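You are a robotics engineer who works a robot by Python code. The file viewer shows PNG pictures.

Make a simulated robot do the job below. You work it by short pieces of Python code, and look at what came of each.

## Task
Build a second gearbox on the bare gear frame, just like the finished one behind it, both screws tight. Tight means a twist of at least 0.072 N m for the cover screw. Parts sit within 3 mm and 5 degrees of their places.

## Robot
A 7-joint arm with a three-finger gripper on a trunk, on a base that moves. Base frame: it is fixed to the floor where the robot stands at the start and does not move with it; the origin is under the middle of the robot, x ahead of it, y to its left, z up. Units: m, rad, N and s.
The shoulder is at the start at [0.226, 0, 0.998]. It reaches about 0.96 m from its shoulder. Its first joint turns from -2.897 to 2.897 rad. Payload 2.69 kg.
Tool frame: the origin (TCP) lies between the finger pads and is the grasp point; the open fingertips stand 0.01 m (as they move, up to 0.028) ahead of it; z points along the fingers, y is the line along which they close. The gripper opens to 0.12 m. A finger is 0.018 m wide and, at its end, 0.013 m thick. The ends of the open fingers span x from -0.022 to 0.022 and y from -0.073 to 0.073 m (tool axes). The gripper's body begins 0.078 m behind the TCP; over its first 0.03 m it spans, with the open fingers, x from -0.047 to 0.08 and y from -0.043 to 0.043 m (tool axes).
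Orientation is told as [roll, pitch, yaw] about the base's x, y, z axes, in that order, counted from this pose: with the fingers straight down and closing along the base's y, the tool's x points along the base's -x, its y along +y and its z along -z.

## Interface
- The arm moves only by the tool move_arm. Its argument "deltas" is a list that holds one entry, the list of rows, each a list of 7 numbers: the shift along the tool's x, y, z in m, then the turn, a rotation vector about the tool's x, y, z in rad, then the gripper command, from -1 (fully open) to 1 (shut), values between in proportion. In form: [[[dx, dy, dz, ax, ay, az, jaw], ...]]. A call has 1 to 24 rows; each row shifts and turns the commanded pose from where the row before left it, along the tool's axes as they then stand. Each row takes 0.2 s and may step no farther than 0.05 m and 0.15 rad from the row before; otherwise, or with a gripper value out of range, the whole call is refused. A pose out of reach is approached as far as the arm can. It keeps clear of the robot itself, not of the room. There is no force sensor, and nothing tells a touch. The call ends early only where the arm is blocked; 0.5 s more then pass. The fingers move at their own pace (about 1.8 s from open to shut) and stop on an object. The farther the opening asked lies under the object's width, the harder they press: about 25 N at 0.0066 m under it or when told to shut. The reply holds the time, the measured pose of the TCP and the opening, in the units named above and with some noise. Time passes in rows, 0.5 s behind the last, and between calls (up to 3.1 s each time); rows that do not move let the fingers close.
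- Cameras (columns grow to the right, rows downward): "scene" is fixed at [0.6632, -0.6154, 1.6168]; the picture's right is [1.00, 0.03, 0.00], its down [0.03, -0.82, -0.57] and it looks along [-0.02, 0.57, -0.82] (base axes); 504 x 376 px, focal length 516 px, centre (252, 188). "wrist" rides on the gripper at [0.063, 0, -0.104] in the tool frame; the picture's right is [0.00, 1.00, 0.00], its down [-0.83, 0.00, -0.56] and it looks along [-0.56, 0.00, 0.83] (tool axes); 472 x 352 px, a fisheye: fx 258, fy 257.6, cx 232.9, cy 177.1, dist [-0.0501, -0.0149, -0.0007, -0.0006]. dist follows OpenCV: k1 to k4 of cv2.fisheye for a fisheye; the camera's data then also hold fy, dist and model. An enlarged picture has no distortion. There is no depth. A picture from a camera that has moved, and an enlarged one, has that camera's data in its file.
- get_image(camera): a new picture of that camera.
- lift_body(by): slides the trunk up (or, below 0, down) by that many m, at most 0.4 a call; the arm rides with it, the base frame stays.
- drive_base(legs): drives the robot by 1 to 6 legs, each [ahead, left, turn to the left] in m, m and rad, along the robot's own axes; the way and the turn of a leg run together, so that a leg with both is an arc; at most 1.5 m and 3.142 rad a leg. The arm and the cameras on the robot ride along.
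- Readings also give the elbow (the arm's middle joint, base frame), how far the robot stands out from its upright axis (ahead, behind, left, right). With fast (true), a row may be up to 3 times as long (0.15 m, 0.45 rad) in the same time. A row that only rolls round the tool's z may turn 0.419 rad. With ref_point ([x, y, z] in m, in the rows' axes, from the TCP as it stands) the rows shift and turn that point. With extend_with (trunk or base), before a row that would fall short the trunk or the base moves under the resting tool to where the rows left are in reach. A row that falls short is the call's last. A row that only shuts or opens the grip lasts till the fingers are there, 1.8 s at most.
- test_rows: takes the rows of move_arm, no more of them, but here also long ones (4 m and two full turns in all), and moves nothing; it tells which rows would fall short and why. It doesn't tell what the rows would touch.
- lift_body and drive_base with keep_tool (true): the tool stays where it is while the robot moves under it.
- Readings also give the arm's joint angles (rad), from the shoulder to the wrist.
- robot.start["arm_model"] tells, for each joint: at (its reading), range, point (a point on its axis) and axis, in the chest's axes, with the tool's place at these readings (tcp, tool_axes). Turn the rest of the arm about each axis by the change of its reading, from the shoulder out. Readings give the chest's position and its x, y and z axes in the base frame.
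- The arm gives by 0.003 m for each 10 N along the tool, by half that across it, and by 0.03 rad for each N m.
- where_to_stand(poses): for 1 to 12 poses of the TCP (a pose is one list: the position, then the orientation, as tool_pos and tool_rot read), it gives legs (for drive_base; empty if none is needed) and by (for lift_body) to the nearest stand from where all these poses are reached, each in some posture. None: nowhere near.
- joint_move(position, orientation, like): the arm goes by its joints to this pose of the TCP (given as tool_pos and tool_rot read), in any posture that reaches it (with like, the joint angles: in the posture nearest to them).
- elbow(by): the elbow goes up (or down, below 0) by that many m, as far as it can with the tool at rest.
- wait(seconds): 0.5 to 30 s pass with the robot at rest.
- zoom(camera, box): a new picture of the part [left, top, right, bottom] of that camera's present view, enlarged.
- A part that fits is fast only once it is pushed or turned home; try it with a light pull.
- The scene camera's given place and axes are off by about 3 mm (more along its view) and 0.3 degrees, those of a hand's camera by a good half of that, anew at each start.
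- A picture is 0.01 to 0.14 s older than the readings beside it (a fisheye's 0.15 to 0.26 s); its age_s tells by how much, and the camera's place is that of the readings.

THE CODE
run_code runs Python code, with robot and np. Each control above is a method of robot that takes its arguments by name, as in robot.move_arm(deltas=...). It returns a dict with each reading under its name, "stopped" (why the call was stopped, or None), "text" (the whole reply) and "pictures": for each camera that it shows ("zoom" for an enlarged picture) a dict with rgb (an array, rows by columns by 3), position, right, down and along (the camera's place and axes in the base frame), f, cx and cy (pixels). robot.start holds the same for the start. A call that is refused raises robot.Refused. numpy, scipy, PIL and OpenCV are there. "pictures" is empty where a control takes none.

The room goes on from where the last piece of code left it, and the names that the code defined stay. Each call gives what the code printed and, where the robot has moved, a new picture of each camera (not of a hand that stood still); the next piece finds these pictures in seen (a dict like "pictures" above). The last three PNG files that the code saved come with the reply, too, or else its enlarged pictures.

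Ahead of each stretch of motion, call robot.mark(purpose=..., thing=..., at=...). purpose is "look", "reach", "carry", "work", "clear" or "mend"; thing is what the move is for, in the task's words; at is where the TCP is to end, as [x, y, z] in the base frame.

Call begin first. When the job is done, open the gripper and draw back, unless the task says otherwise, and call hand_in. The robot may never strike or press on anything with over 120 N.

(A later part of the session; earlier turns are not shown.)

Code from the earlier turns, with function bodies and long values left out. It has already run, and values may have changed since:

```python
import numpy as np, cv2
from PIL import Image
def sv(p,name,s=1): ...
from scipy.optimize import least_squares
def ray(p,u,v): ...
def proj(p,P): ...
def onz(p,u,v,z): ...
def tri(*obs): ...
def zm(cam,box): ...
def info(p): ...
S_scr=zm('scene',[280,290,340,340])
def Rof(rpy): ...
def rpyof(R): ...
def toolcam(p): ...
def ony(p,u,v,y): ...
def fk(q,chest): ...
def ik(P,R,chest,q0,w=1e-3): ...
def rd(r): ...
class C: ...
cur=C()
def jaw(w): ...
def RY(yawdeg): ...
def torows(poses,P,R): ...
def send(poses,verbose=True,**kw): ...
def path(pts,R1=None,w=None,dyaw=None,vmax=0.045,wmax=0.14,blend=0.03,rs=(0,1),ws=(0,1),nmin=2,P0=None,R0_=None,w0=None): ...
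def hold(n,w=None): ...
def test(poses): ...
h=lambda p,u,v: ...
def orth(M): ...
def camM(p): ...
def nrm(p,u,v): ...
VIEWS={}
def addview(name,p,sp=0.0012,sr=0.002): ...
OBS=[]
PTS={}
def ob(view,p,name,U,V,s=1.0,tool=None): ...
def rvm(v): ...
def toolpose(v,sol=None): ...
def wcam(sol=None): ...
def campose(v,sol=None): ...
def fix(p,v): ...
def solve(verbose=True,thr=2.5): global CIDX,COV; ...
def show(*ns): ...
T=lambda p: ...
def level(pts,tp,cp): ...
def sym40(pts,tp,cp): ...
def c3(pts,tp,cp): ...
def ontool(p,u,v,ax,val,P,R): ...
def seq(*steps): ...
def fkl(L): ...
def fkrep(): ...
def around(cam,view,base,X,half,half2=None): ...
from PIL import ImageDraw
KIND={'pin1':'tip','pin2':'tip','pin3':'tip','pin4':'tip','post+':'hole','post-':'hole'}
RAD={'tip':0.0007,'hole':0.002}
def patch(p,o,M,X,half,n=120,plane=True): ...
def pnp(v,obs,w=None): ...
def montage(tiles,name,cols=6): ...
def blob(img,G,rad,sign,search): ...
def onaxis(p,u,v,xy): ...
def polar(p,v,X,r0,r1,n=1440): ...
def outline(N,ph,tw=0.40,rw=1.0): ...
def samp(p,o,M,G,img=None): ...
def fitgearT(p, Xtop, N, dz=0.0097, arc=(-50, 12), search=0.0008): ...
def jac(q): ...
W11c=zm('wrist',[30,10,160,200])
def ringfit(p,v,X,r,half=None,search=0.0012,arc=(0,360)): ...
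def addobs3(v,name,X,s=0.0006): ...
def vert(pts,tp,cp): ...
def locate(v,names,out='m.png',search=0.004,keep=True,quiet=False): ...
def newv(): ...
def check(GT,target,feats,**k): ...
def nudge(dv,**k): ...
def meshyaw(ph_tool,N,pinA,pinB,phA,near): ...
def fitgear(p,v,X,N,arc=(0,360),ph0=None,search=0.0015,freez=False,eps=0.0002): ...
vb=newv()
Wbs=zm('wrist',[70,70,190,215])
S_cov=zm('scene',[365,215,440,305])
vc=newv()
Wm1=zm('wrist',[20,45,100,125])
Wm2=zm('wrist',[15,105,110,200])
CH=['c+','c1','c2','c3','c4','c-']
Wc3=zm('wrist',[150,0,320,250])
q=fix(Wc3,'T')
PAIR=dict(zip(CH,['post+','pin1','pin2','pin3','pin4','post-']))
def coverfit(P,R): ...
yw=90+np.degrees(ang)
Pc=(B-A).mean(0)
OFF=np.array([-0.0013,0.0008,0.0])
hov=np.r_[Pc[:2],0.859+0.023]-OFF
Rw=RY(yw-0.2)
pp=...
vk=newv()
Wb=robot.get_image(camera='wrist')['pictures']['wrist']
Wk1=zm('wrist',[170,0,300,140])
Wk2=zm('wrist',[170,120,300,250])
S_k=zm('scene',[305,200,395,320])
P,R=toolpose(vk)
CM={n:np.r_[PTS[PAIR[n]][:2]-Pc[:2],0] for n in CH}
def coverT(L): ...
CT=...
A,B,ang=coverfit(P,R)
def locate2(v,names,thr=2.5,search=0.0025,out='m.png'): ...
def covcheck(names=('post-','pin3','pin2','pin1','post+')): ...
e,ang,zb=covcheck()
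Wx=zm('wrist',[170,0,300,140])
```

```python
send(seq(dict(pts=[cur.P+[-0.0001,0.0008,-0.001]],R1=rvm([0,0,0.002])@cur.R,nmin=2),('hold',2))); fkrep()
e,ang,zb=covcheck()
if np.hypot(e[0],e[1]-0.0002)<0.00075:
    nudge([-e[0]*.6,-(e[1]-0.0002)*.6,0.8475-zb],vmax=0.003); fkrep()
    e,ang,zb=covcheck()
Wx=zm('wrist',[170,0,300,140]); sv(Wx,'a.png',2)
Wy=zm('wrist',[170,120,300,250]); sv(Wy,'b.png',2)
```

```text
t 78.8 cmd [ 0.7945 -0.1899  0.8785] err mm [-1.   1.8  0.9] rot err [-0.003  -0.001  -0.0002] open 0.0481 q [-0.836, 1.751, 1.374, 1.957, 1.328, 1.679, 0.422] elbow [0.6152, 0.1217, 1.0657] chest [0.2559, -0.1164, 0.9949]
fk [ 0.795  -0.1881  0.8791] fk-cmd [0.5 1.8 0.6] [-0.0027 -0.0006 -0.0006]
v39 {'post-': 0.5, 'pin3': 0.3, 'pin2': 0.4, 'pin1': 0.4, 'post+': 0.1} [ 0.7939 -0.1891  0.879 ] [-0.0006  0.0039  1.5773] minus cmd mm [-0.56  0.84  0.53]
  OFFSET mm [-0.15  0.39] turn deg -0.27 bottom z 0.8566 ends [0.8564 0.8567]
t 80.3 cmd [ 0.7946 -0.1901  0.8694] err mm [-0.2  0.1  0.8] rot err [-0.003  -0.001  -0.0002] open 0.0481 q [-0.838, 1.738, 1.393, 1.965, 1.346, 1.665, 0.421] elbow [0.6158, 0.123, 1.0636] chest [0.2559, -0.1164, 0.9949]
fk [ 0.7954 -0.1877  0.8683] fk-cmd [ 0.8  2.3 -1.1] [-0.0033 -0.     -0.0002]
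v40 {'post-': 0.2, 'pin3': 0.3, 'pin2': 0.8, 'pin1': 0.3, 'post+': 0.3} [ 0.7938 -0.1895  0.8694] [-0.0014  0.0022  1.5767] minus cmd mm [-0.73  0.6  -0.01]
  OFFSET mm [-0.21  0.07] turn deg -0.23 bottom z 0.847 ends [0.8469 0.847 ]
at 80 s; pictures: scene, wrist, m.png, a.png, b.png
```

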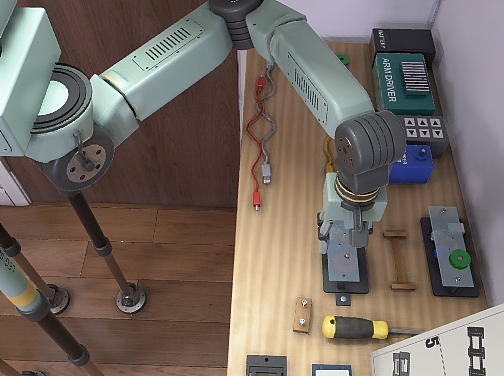

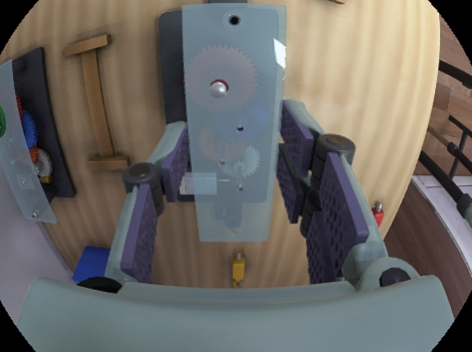

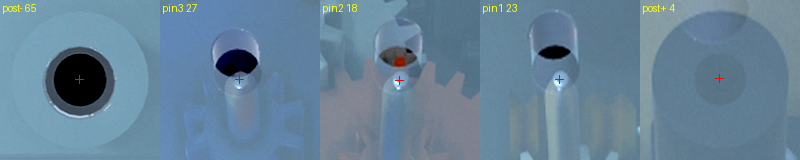

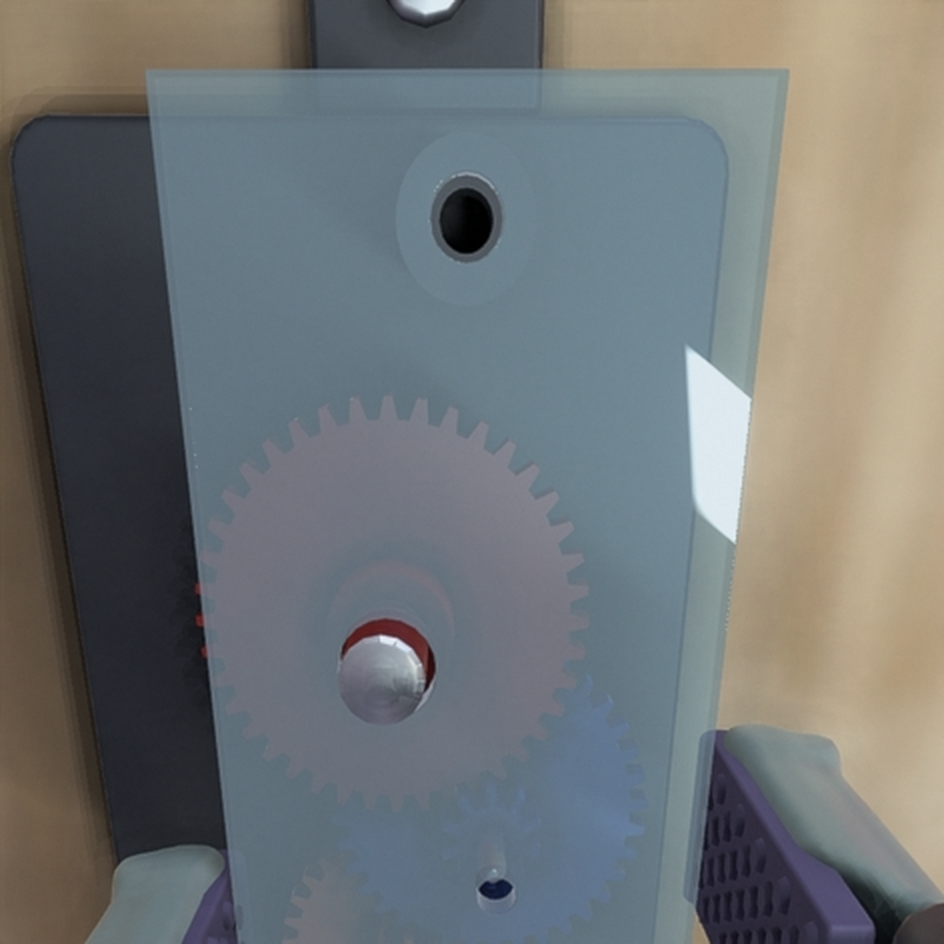

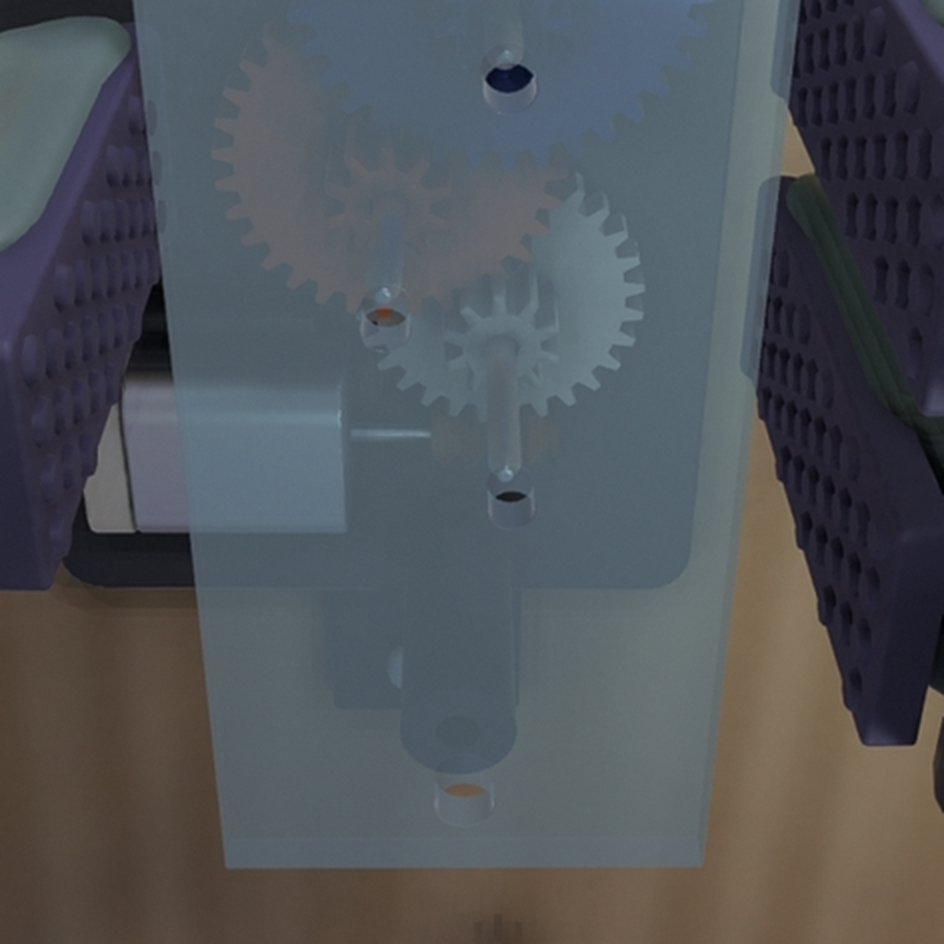

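```python
nudge([0.0002,0,-0.0088],vmax=0.003); fkrep()
e,ang,zb=covcheck()
Wx=zm('wrist',[170,0,300,140]); sv(Wx,'a.png',2)
Wy=zm('wrist',[170,120,300,250]); sv(Wy,'b.png',2)
```

```text
t 81.6 cmd [ 0.7948 -0.1901  0.8606] err mm [-1.   1.7  3. ] rot err [-0.003  -0.002  -0.0012] open 0.0481 q [-0.841, 1.73, 1.403, 1.972, 1.358, 1.656, 0.421] elbow [0.6168, 0.1241, 1.059] chest [0.2555, -0.1166, 0.9951]
fk [ 0.795  -0.1875  0.8626] fk-cmd [0.3 2.5 2. ] [-0.0043 -0.0024 -0.0014]
v41 {'post-': 1.0, 'pin3': 7.8, 'pin2': 1.5, 'pin1': 2.3, 'post+': 4.9} [ 0.7938 -0.1886  0.8635] [-0.0031  0.0178  1.5735] minus cmd mm [-0.99  1.48  2.91]
  OFFSET mm [-0.23  0.62] turn deg -0.05 bottom z 0.8411 ends [0.84   0.8422]
at 82 s; pictures: scene, wrist, m.png, a.png, b.png
```

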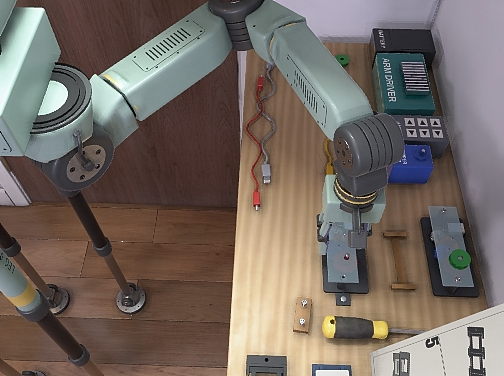

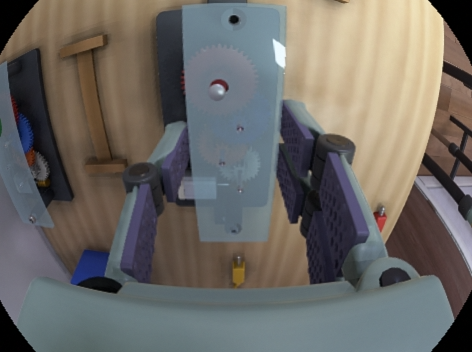

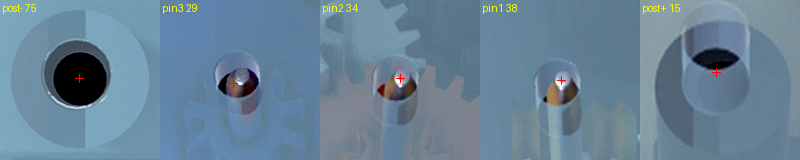

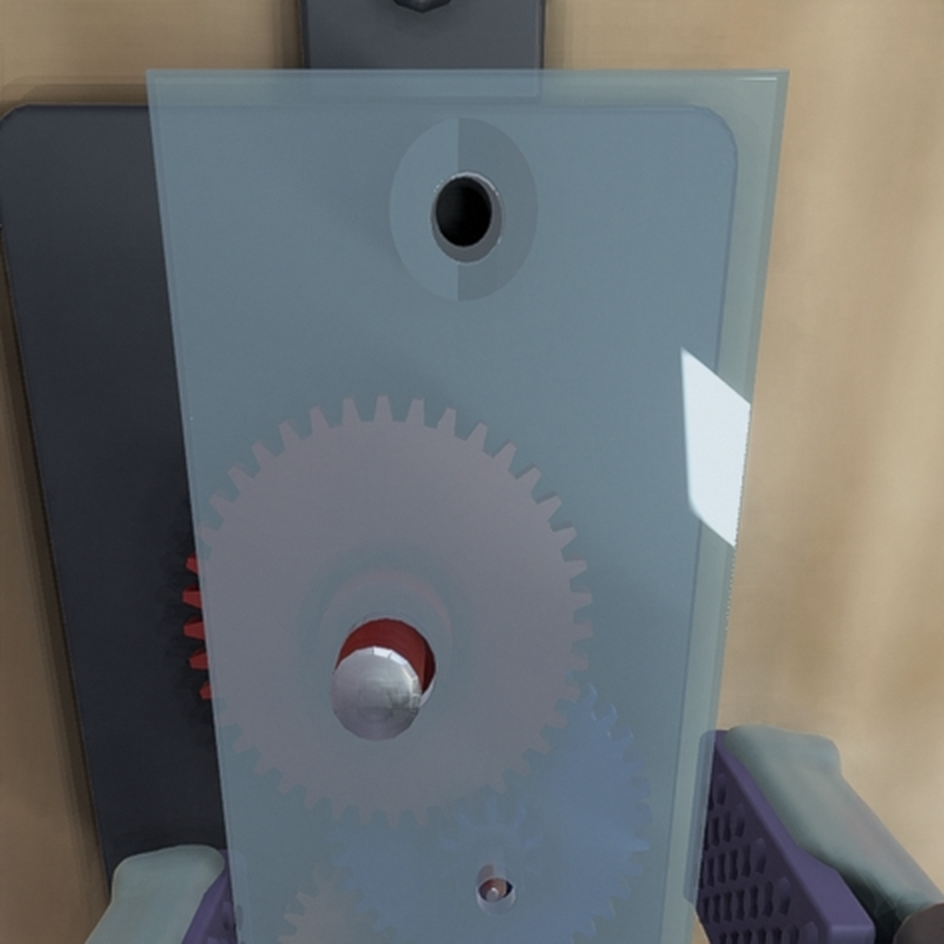

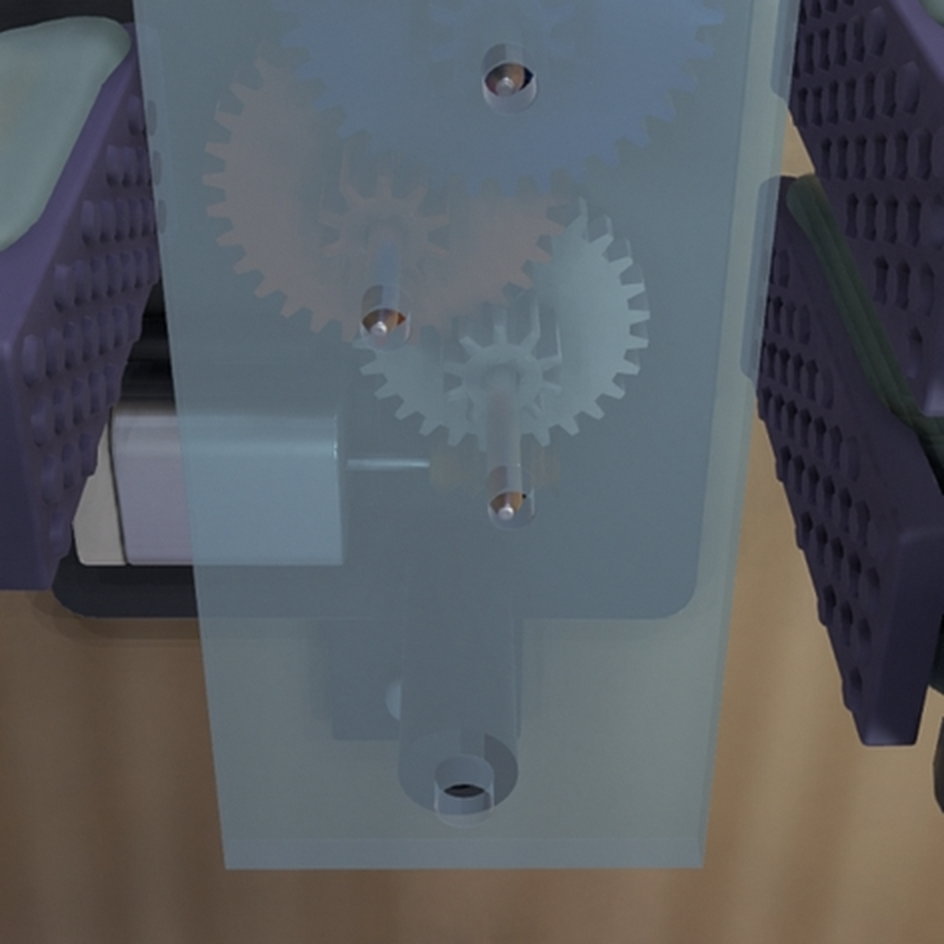

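```python
def overlay(p,v,circles,name,crop=None,s=4,lines=()):
    q=fix(p,v); im=Image.fromarray(p['rgb']).resize((p['rgb'].shape[1]*s,p['rgb'].shape[0]*s),Image.LANCZOS); D=ImageDraw.Draw(im); a=np.linspace(0,2*np.pi,48,endpoint=False); allp=[]
    for c,r_,col in circles:
        uv=proj(q,np.array(c)+np.c_[r_*np.cos(a),r_*np.sin(a),0*a])*s; allp.append(uv)
        for u,w_ in uv: D.ellipse([u-1,w_-1,u+1,w_+1],fill=col)
    for A,B,col in lines:
        uv=proj(q,np.array([A,B]))*s; D.line([*uv[0],*uv[1]],fill=col); allp.append(uv)
    allp=np.vstack(allp); m=crop or 60; im=im.crop((*(allp.min(0)-m).astype(int),*(allp.max(0)+m).astype(int)))
    if name: im.save(name)
    return im
X=PTS['s2']; dz=lambda X,z:np.array(X)-[0,0,z]
overlay(Wbs,vb,[(X,0.0037,'red'),(dz(X,0.002),0.0047,'lime'),(dz(X,0.005),0.0047,'yellow'),(dz(X,0.014),0.0025,'cyan')],'a.png',s=7)
ms=tri(h(fix(Wm1,vc),492,492),h(fix(S_cov,'S'),972,537),h(fix(W11c,'v11'),38,588)); print('model screw top',ms); X=ms[0]
overlay(Wm1,vc,[(X,0.0037,'red'),(dz(X,0.002),0.0047,'lime'),(dz(X,0.005),0.0047,'yellow')],'b.png',s=6)
mp=tri(h(fix(Wm2,vc),420,540),h(fix(S_cov,'S'),990,358),h(fix(W11c,'v11'),153,766)); print('model pulley top',mp); X=mp[0]
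overlay(Wm2,vc,[(X,0.004,'red'),(X,0.016,'lime'),(dz(X,0.012),0.016,'yellow')],'c.png',s=2)
q=fix(Wbs,vb); print('holder corner',tri(h(q,574,346),h(fix(S_scr,'S'),482,626)),onaxis(*h(q,604,320),tri(h(q,574,346),h(fix(S_scr,'S'),482,626))[0][:2]))
print('model pin tip',tri(h(fix(Wm2,vc),769,702),h(fix(S_cov,'S'),896,284)))
```

```text
model screw top (array([ 0.978 , -0.2544,  0.8481]), [0.0004, 0.0002, 0.0005])
model pulley top (array([ 0.9855, -0.2199,  0.8562]), [0.0, 0.0003, 0.0003])
holder corner (array([ 0.7386, -0.3344,  0.8082]), [0.0, 0.0]) (np.float64(0.7993922632130583), np.float64(0.00013344751841730043))
model pin tip (array([ 0.9741, -0.1981,  0.8455]), [0.0005, 0.0005])
at 82 s; pictures: a.png, b.png, c.png
```

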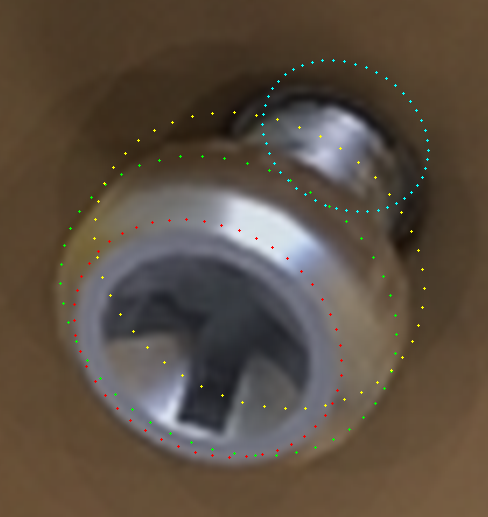

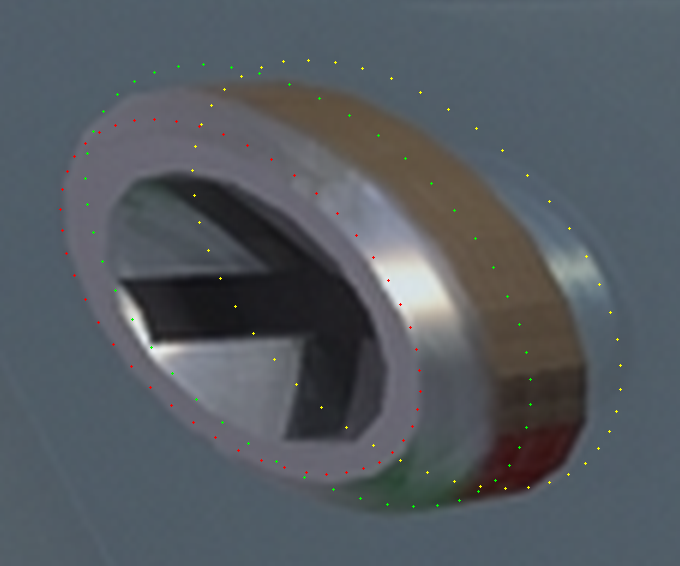

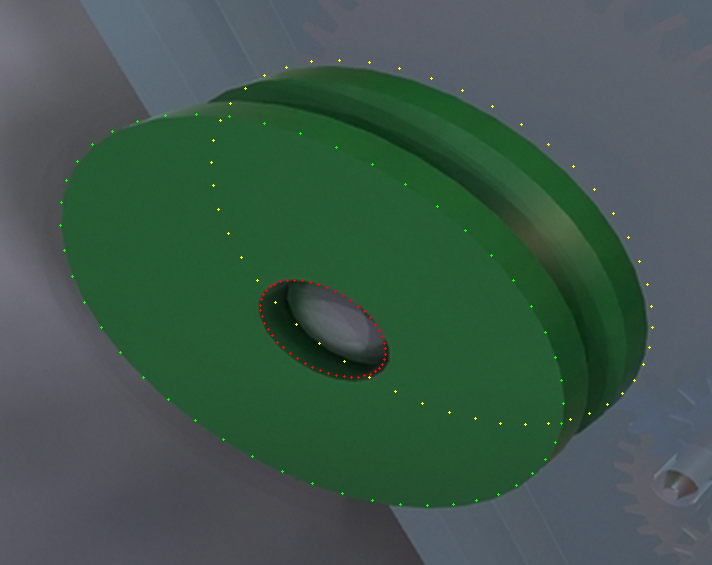

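```python
robot.mark(purpose='clear',thing='cover',at=[0.794,-0.189,0.90])
a=cur.P+[0,0,0.002]
send([(a,cur.R,0.056),(a,cur.R,0.056)],verbose=False)
Rw=RY(83); OFF=np.array([-0.001,0.001,0.0002])
g=PTS['s1']+[0,0,-0.0036+0.0259]-Rw@np.array([0,0.0012,0])-OFF
robot.mark(purpose='reach',thing='cover screw',at=list(g+OFF))
pp=seq(dict(pts=[a+[0,0,0.048],g+[0,0,0.06],g+[0,0,0.012]],R1=Rw,w=0.02,rs=(0.2,0.7),ws=(0.2,0.65),blend=0.025,vmax=0.025),dict(pts=[g],nmin=3),('hold',2))
r=send(pp); fkrep()
vs1=newv(); Wb=robot.get_image(camera='wrist')['pictures']['wrist']; addview(vs1,Wb)
Ws1=zm('wrist',[185,55,285,165]); sv(Ws1,'a.png',2)
Ws1b=zm('wrist',[60,120,160,260]); sv(Ws1b,'b.png',2)
S_c=zm('scene',[305,195,395,315]); sv(S_c,'c.png',2)
```

```text
t 85.4 cmd [ 0.7343 -0.2911  0.8426] err mm [-0.6  1.6  0.8] rot err [ 0.001  -0.0001  0.0004] open 0.0198 q [-0.63, 1.735, 1.447, 2.089, 1.367, 1.597, 0.227] elbow [0.6607, 0.0665, 1.0639] chest [0.2553, -0.1167, 0.9982]
fk [ 0.733  -0.2883  0.842 ] fk-cmd [-1.3  2.8 -0.6] [ 0.0014  0.0002 -0.0014]
at 85 s; pictures: scene, wrist, a.png, b.png, c.png
```

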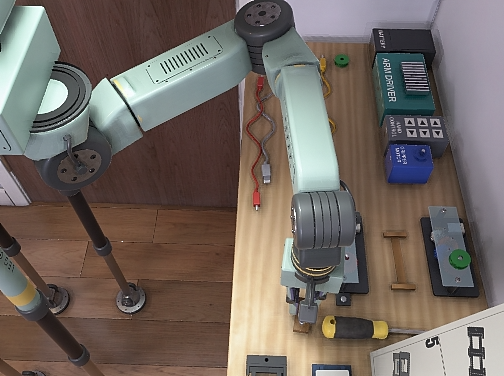

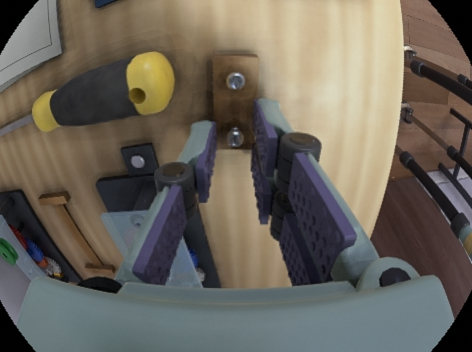

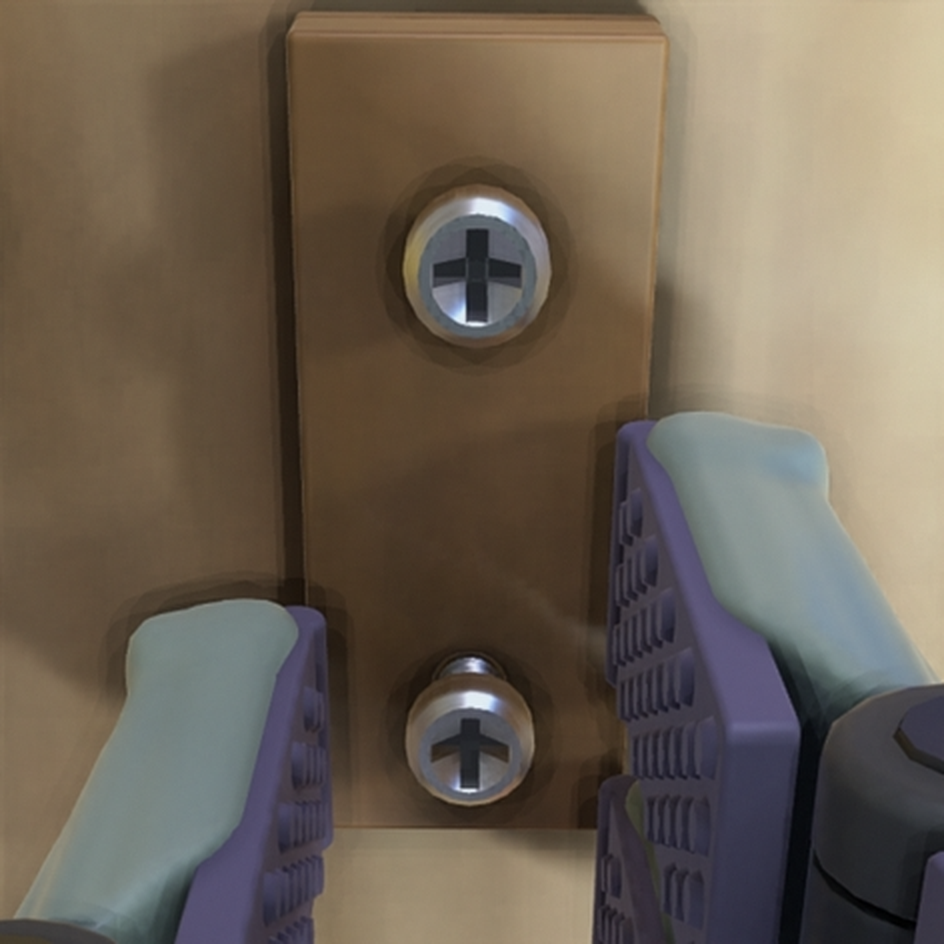

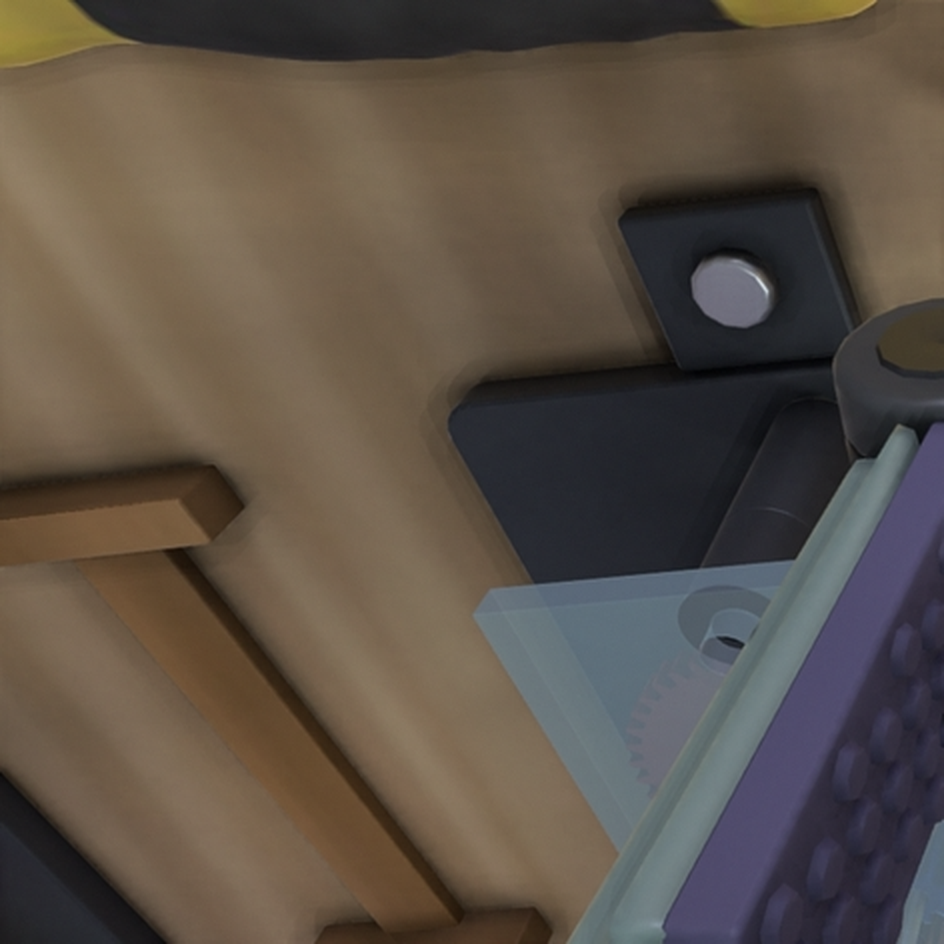

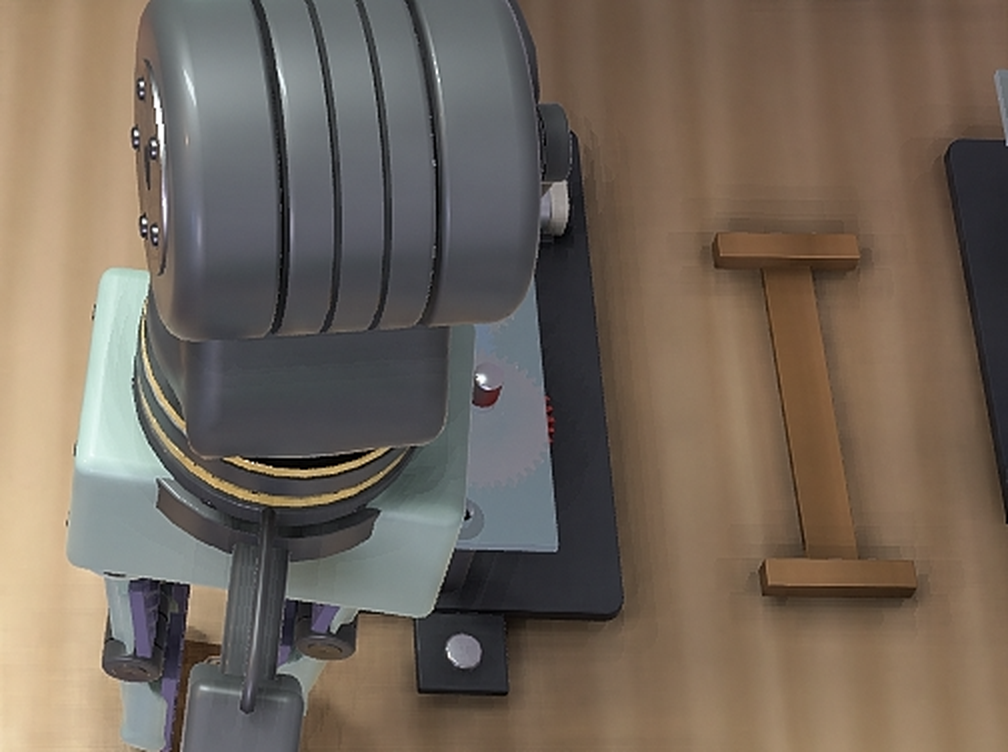

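```python
ob(vs1,Ws1,'s1',470,753); ob(vs1,Ws1,'s2',477,277); ob(vs1,Ws1b,'rivet-',730,291,s=1.5)
Wd1=zm('wrist',[0,45,180,145]); sv(Wd1,'b.png',2)
solve(); P,R=toolpose(vs1); st1=R.T@(PTS['s1']-P); print('screw top in tool',st1,P-cur.P,rpyof(R)); show('s1','s2')
X=PTS['s1']
overlay(Ws1,vs1,[(X,0.0036,'red'),(dz(X,0.0015),0.00475,'lime'),(dz(X,0.0037),0.00475,'yellow'),(dz(X,0.0124),0.0025,'cyan')],'a.png',s=7)
```

```text
rms 0.44 S [-0.0024  0.0012 -0.0006 -0.0029  0.0032  0.0006] W [-0.0021 -0.0012  0.0011 -0.0023 -0.0042  0.0018]
outliers []
screw top in tool [0.0007 0.0002 0.022 ] [-0.0019  0.0018 -0.0001] [ 0.0009 -0.0008  1.4535]
s1 [ 0.7321 -0.29    0.8205] sd mm [0.37 0.42 0.81]
s2 [ 0.7281 -0.3217  0.8206] sd mm [0.4  0.43 0.81]
at 85 s; pictures: b.png, a.png
```

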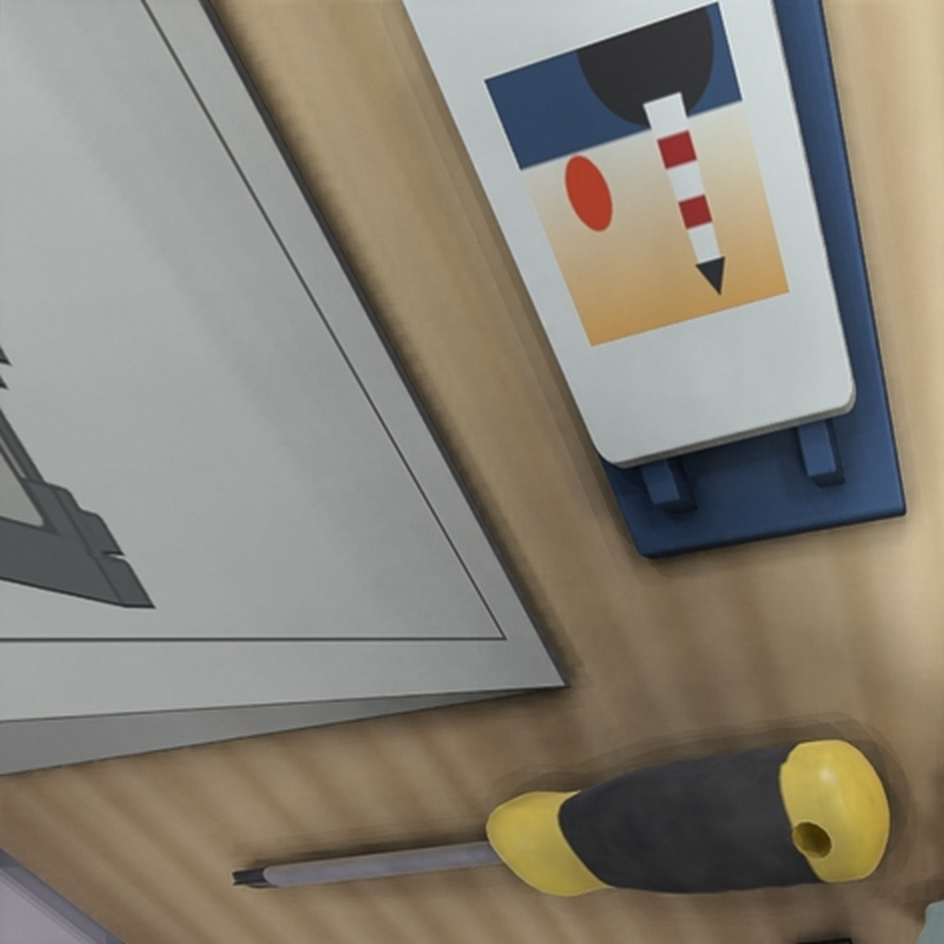

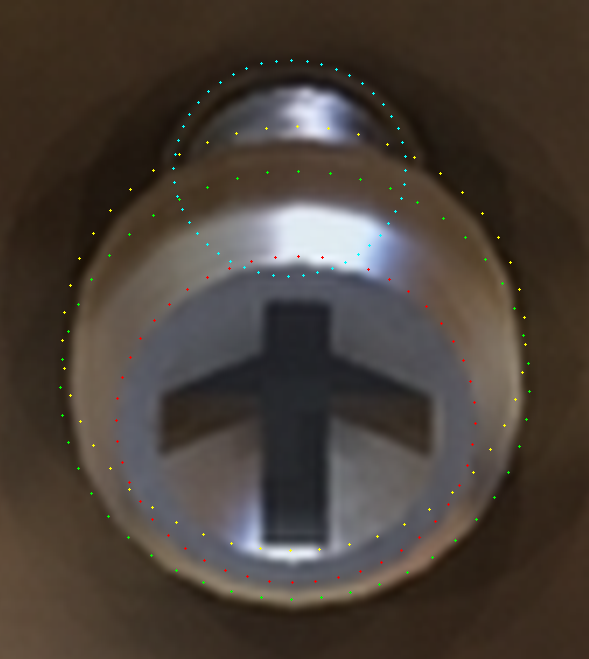

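```python
dv=R@np.array([0.0006,-0.0008,0])
r=send(seq(dict(pts=[cur.P+dv]),('jaw',0.002),('hold',2))); fkrep()
vs1b=newv(); Wb=robot.get_image(camera='wrist')['pictures']['wrist']; addview(vs1b,Wb)
Ws1c=zm('wrist',[185,55,285,165]); sv(Ws1c,'a.png',2)
Ws1d=zm('wrist',[210,110,260,160]); sv(Ws1d,'b.png',2); print(info(Ws1d))
Sx=zm('scene',[275,280,335,340]); sv(Sx,'c.png',2)
```

```text
t 86.9 cmd [ 0.735  -0.2918  0.8426] err mm [-0.8  1.9  0.9] rot err [ 0.001  -0.0001  0.0004] open 0.0039 q [-0.63, 1.735, 1.447, 2.086, 1.367, 1.599, 0.227] elbow [0.6607, 0.0665, 1.0639] chest [0.2553, -0.1167, 0.9982]
fk [ 0.734  -0.2877  0.8423] fk-cmd [-1.   4.1 -0.4] [0.0027 0.0004 0.0016]
{'position': array([ 0.7261, -0.3524,  0.9463]), 'right': array([-0.9931,  0.1171,  0.0009]), 'down': array([0.0978, 0.8255, 0.5558]), 'along': array([ 0.0643,  0.5521, -0.8313]), 'f': 1760.8, 'cx': 221.2, 'cy': 530.8, 'age_s': 0.232, 'rgb': (472, 472, 3)}
at 87 s; pictures: scene, wrist, a.png, b.png, c.png
```

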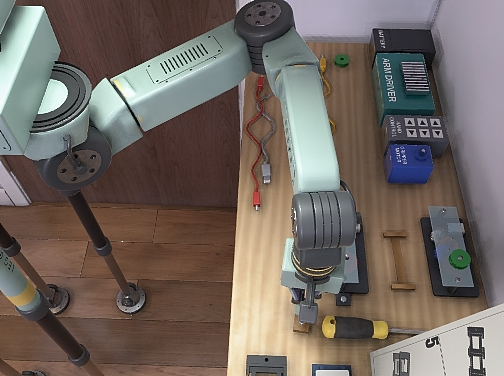

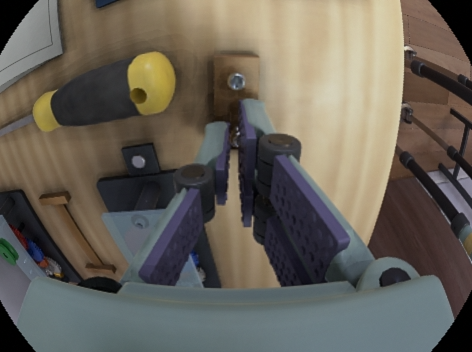

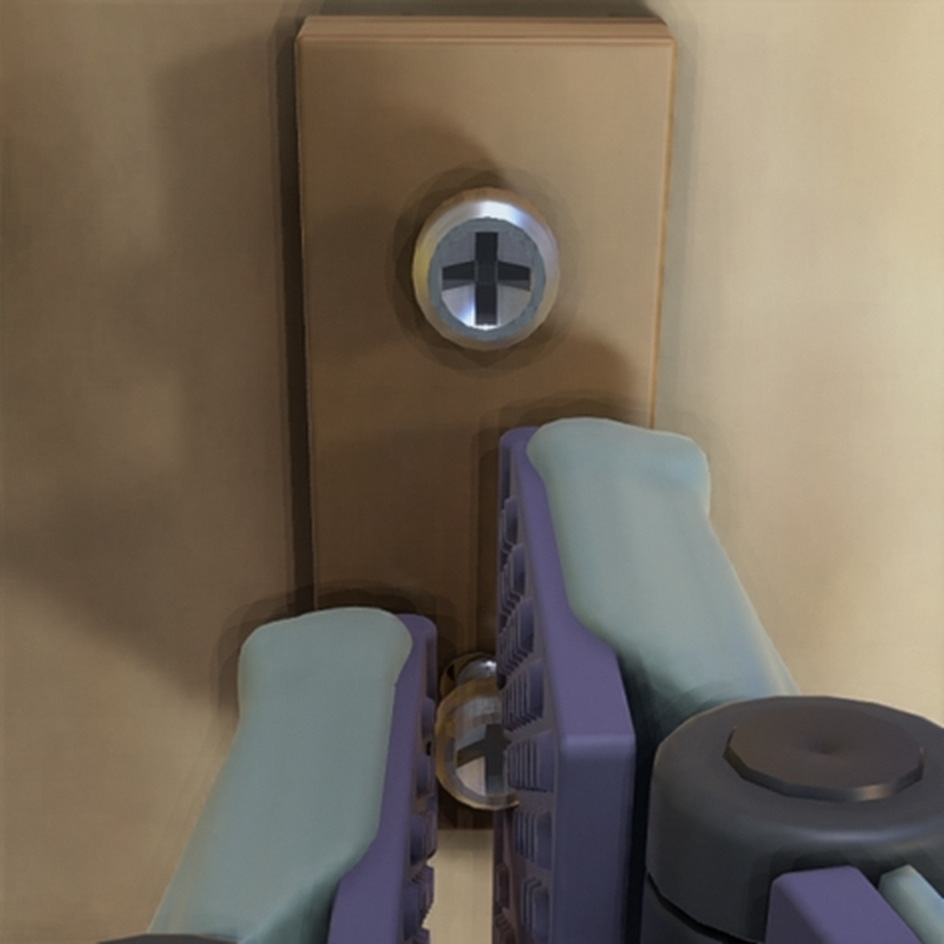

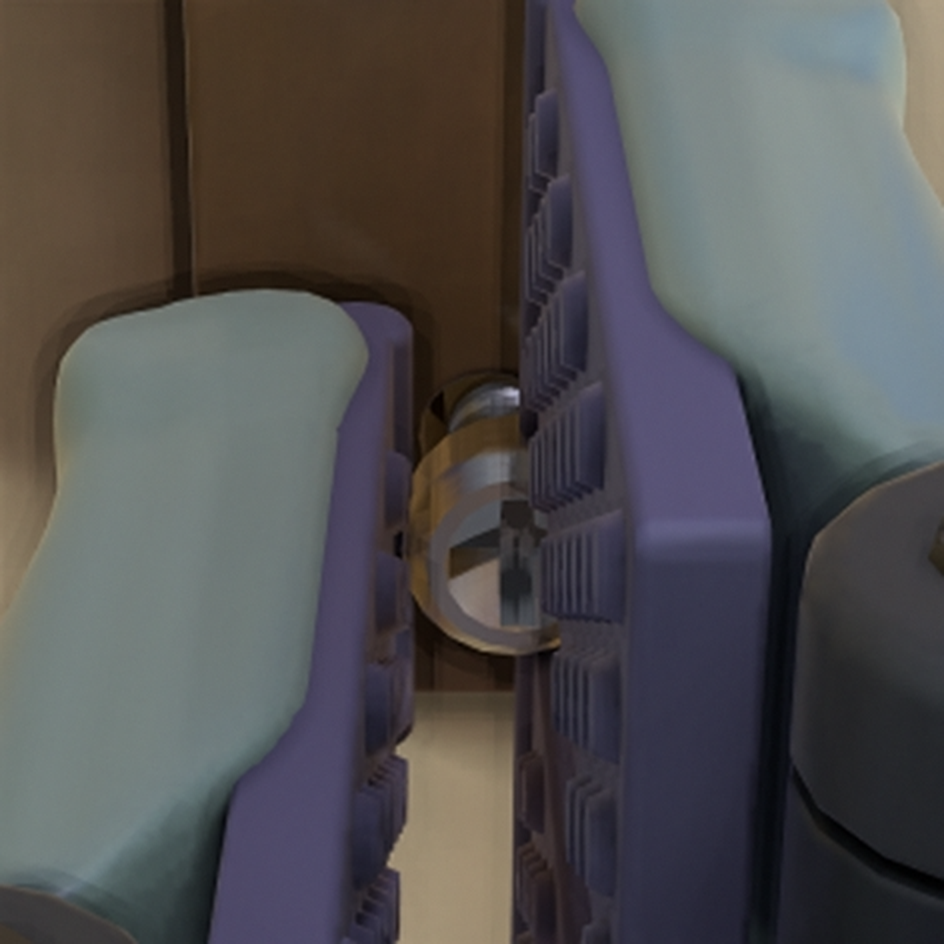

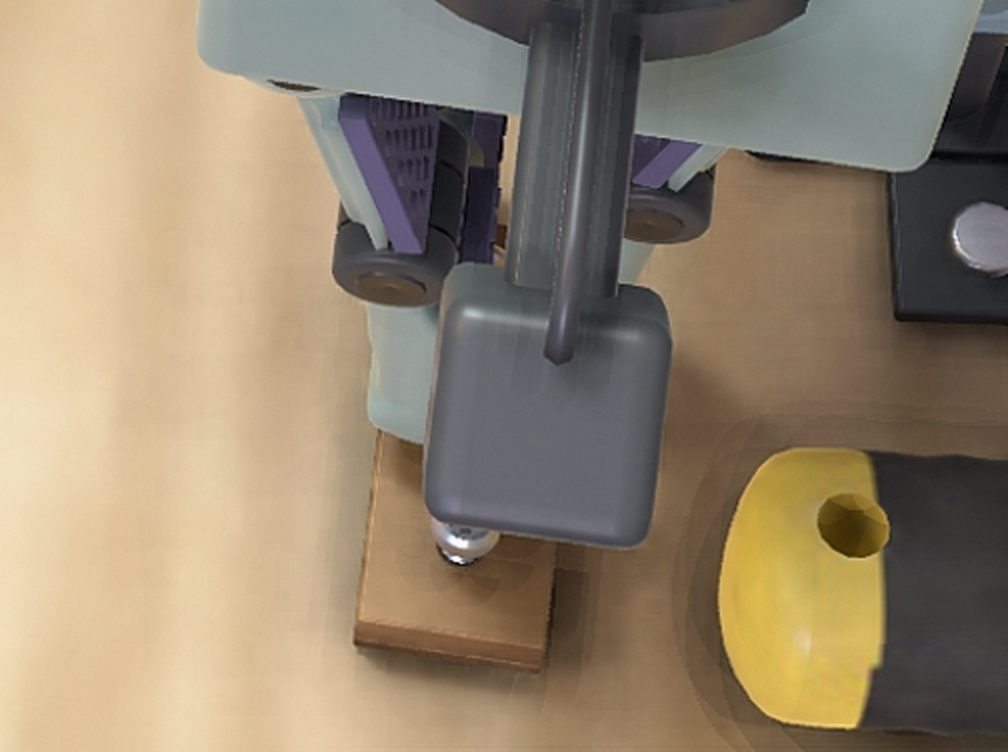

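```python
r=robot.wait(seconds=0.5); print(r['opening'],r['joint angles'])
Ws1e=zm('wrist',[210,110,260,160])
q=fix(Ws1e,'T'); Xt=onz(*h(q,516,565),0.022); print(Xt)
overlay(Ws1e,'T',[(Xt,0.0034,'red'),(Xt+[0,0,0.0015],0.00455,'lime'),(Xt+[0,0,0.0035],0.00455,'yellow'),(Xt+[0,0,0.0124],0.002,'cyan')],'a.png',s=6,crop=150,
  lines=[([0.022,0.00195,0.0259],[0.004,0.00195,0.0259],'red'),([-0.004,0.00195,0.0259],[-0.012,0.00195,0.0259],'red'),([0.009,-0.00195,0.0259],[-0.009,-0.00195,0.0259],'red')])
print(onz(*h(fix(Ws1c,'T'),486,280),0.022),onz(*h(fix(Ws1,'T'),477,277),0.022))
```

```text
0.0034 [-0.63, 1.735, 1.447, 2.086, 1.367, 1.599, 0.227]
[0.0002 0.0019 0.022 ]
[0.0325 0.0011 0.022 ] [0.0327 0.0005 0.022 ]
at 87 s; pictures: scene, wrist
```

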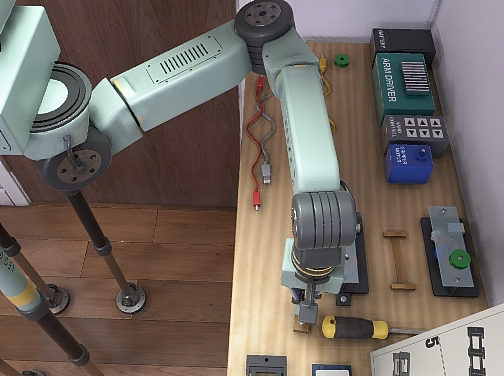

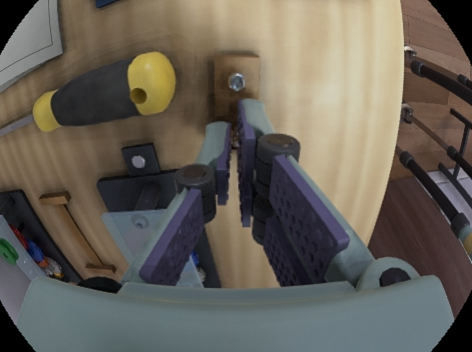

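View /workdir/runs/start0/a.png

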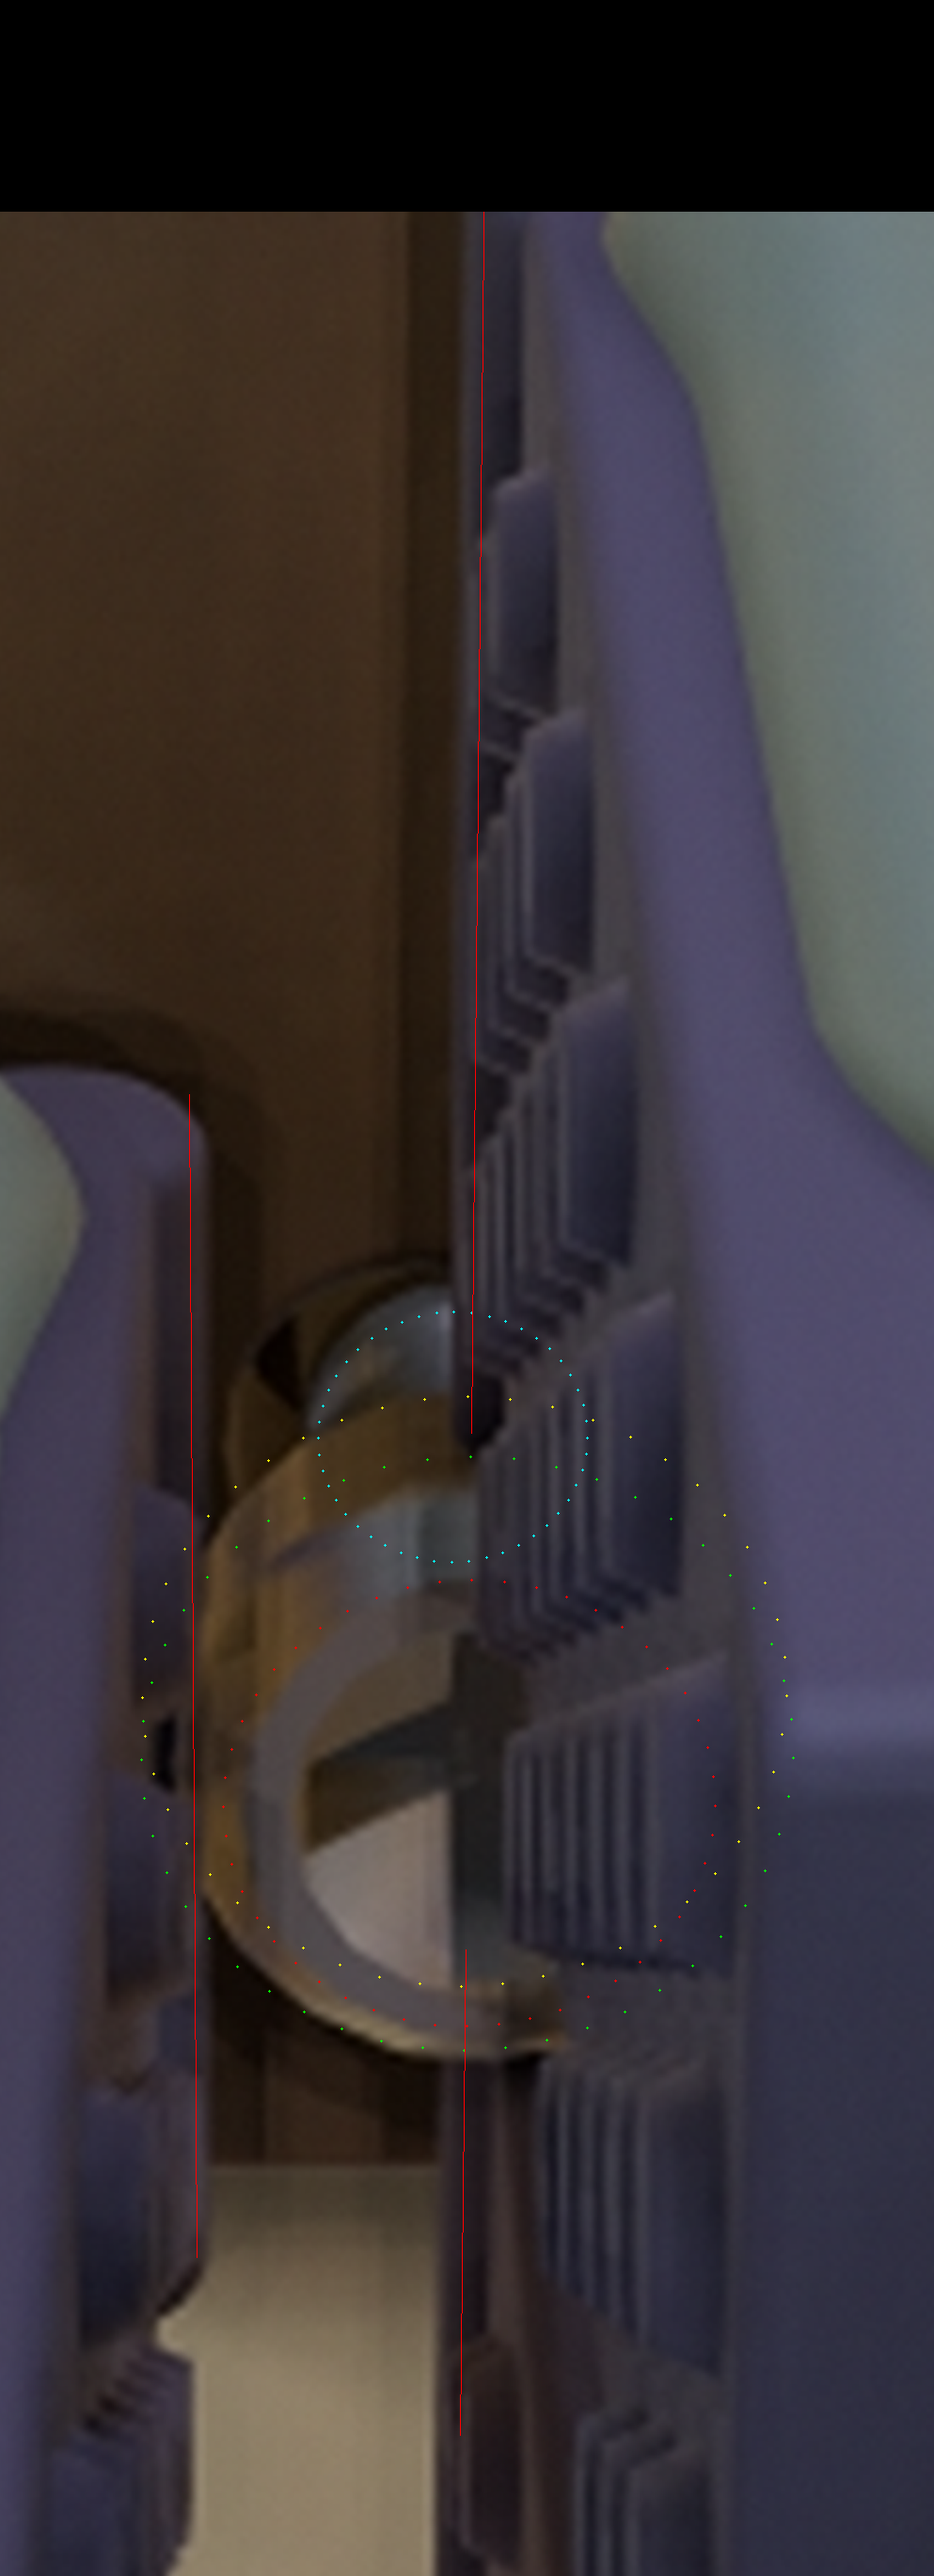

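```python
ST=np.array([0.0002,0.0025,0.0417]); Rw=RY(275); OFF=np.array([-0.0005,0.0012,0.0])
hov=np.r_[PTS['post-'][:2],0.848]-Rw@ST-OFF
robot.mark(purpose='carry',thing='cover screw',at=list(hov+OFF-[0,0,0.014]))
up=cur.P+[0,0,0.016]
pp=seq(dict(pts=[up],vmax=0.008),dict(pts=[up+[0,0,0.035],hov+[0,0,0.02],hov+[0,0,0.008]],dyaw=192,rs=(0.05,0.95),blend=0.02,vmax=0.03,wmax=0.3),dict(pts=[hov],nmin=3),('hold',2))
print(len(pp),robot.test_rows(deltas=[torows(pp[:24],cur.P,cur.R)])['text'])
r=send(pp,fast=True); fkrep(); print(r['text'].split('\n')[6])
vh=newv(); Wb=robot.get_image(camera='wrist')['pictures']['wrist']; addview(vh,Wb)
Wh1=zm('wrist',[205,100,265,160]); sv(Wh1,'a.png',2)
Wh2=zm('wrist',[170,0,300,150]); sv(Wh2,'b.png',2)
Sh=zm('scene',[318,255,372,305]); sv(Sh,'c.png',2)
```

```text
24 every row is in reach
t 92.3 cmd [ 0.7924 -0.2558  0.8897] err mm [-0.5  2.2  0.4] rot err [ 0.0021 -0.0008 -0.0045] open 0.0034 q [-0.693, 1.929, 1.484, 1.904, 1.204, 1.536, -2.871] elbow [0.6361, 0.0705, 1.1252] chest [0.2553, -0.1174, 0.9969]
fk [ 0.7914 -0.2537  0.8895] fk-cmd [-1.   2.1 -0.2] [ 0.0028  0.0017 -0.0023]
joints allow a turn about the tool's z of: [5.934, -0.175]
at 92 s; pictures: scene, wrist, a.png, b.png, c.png
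```

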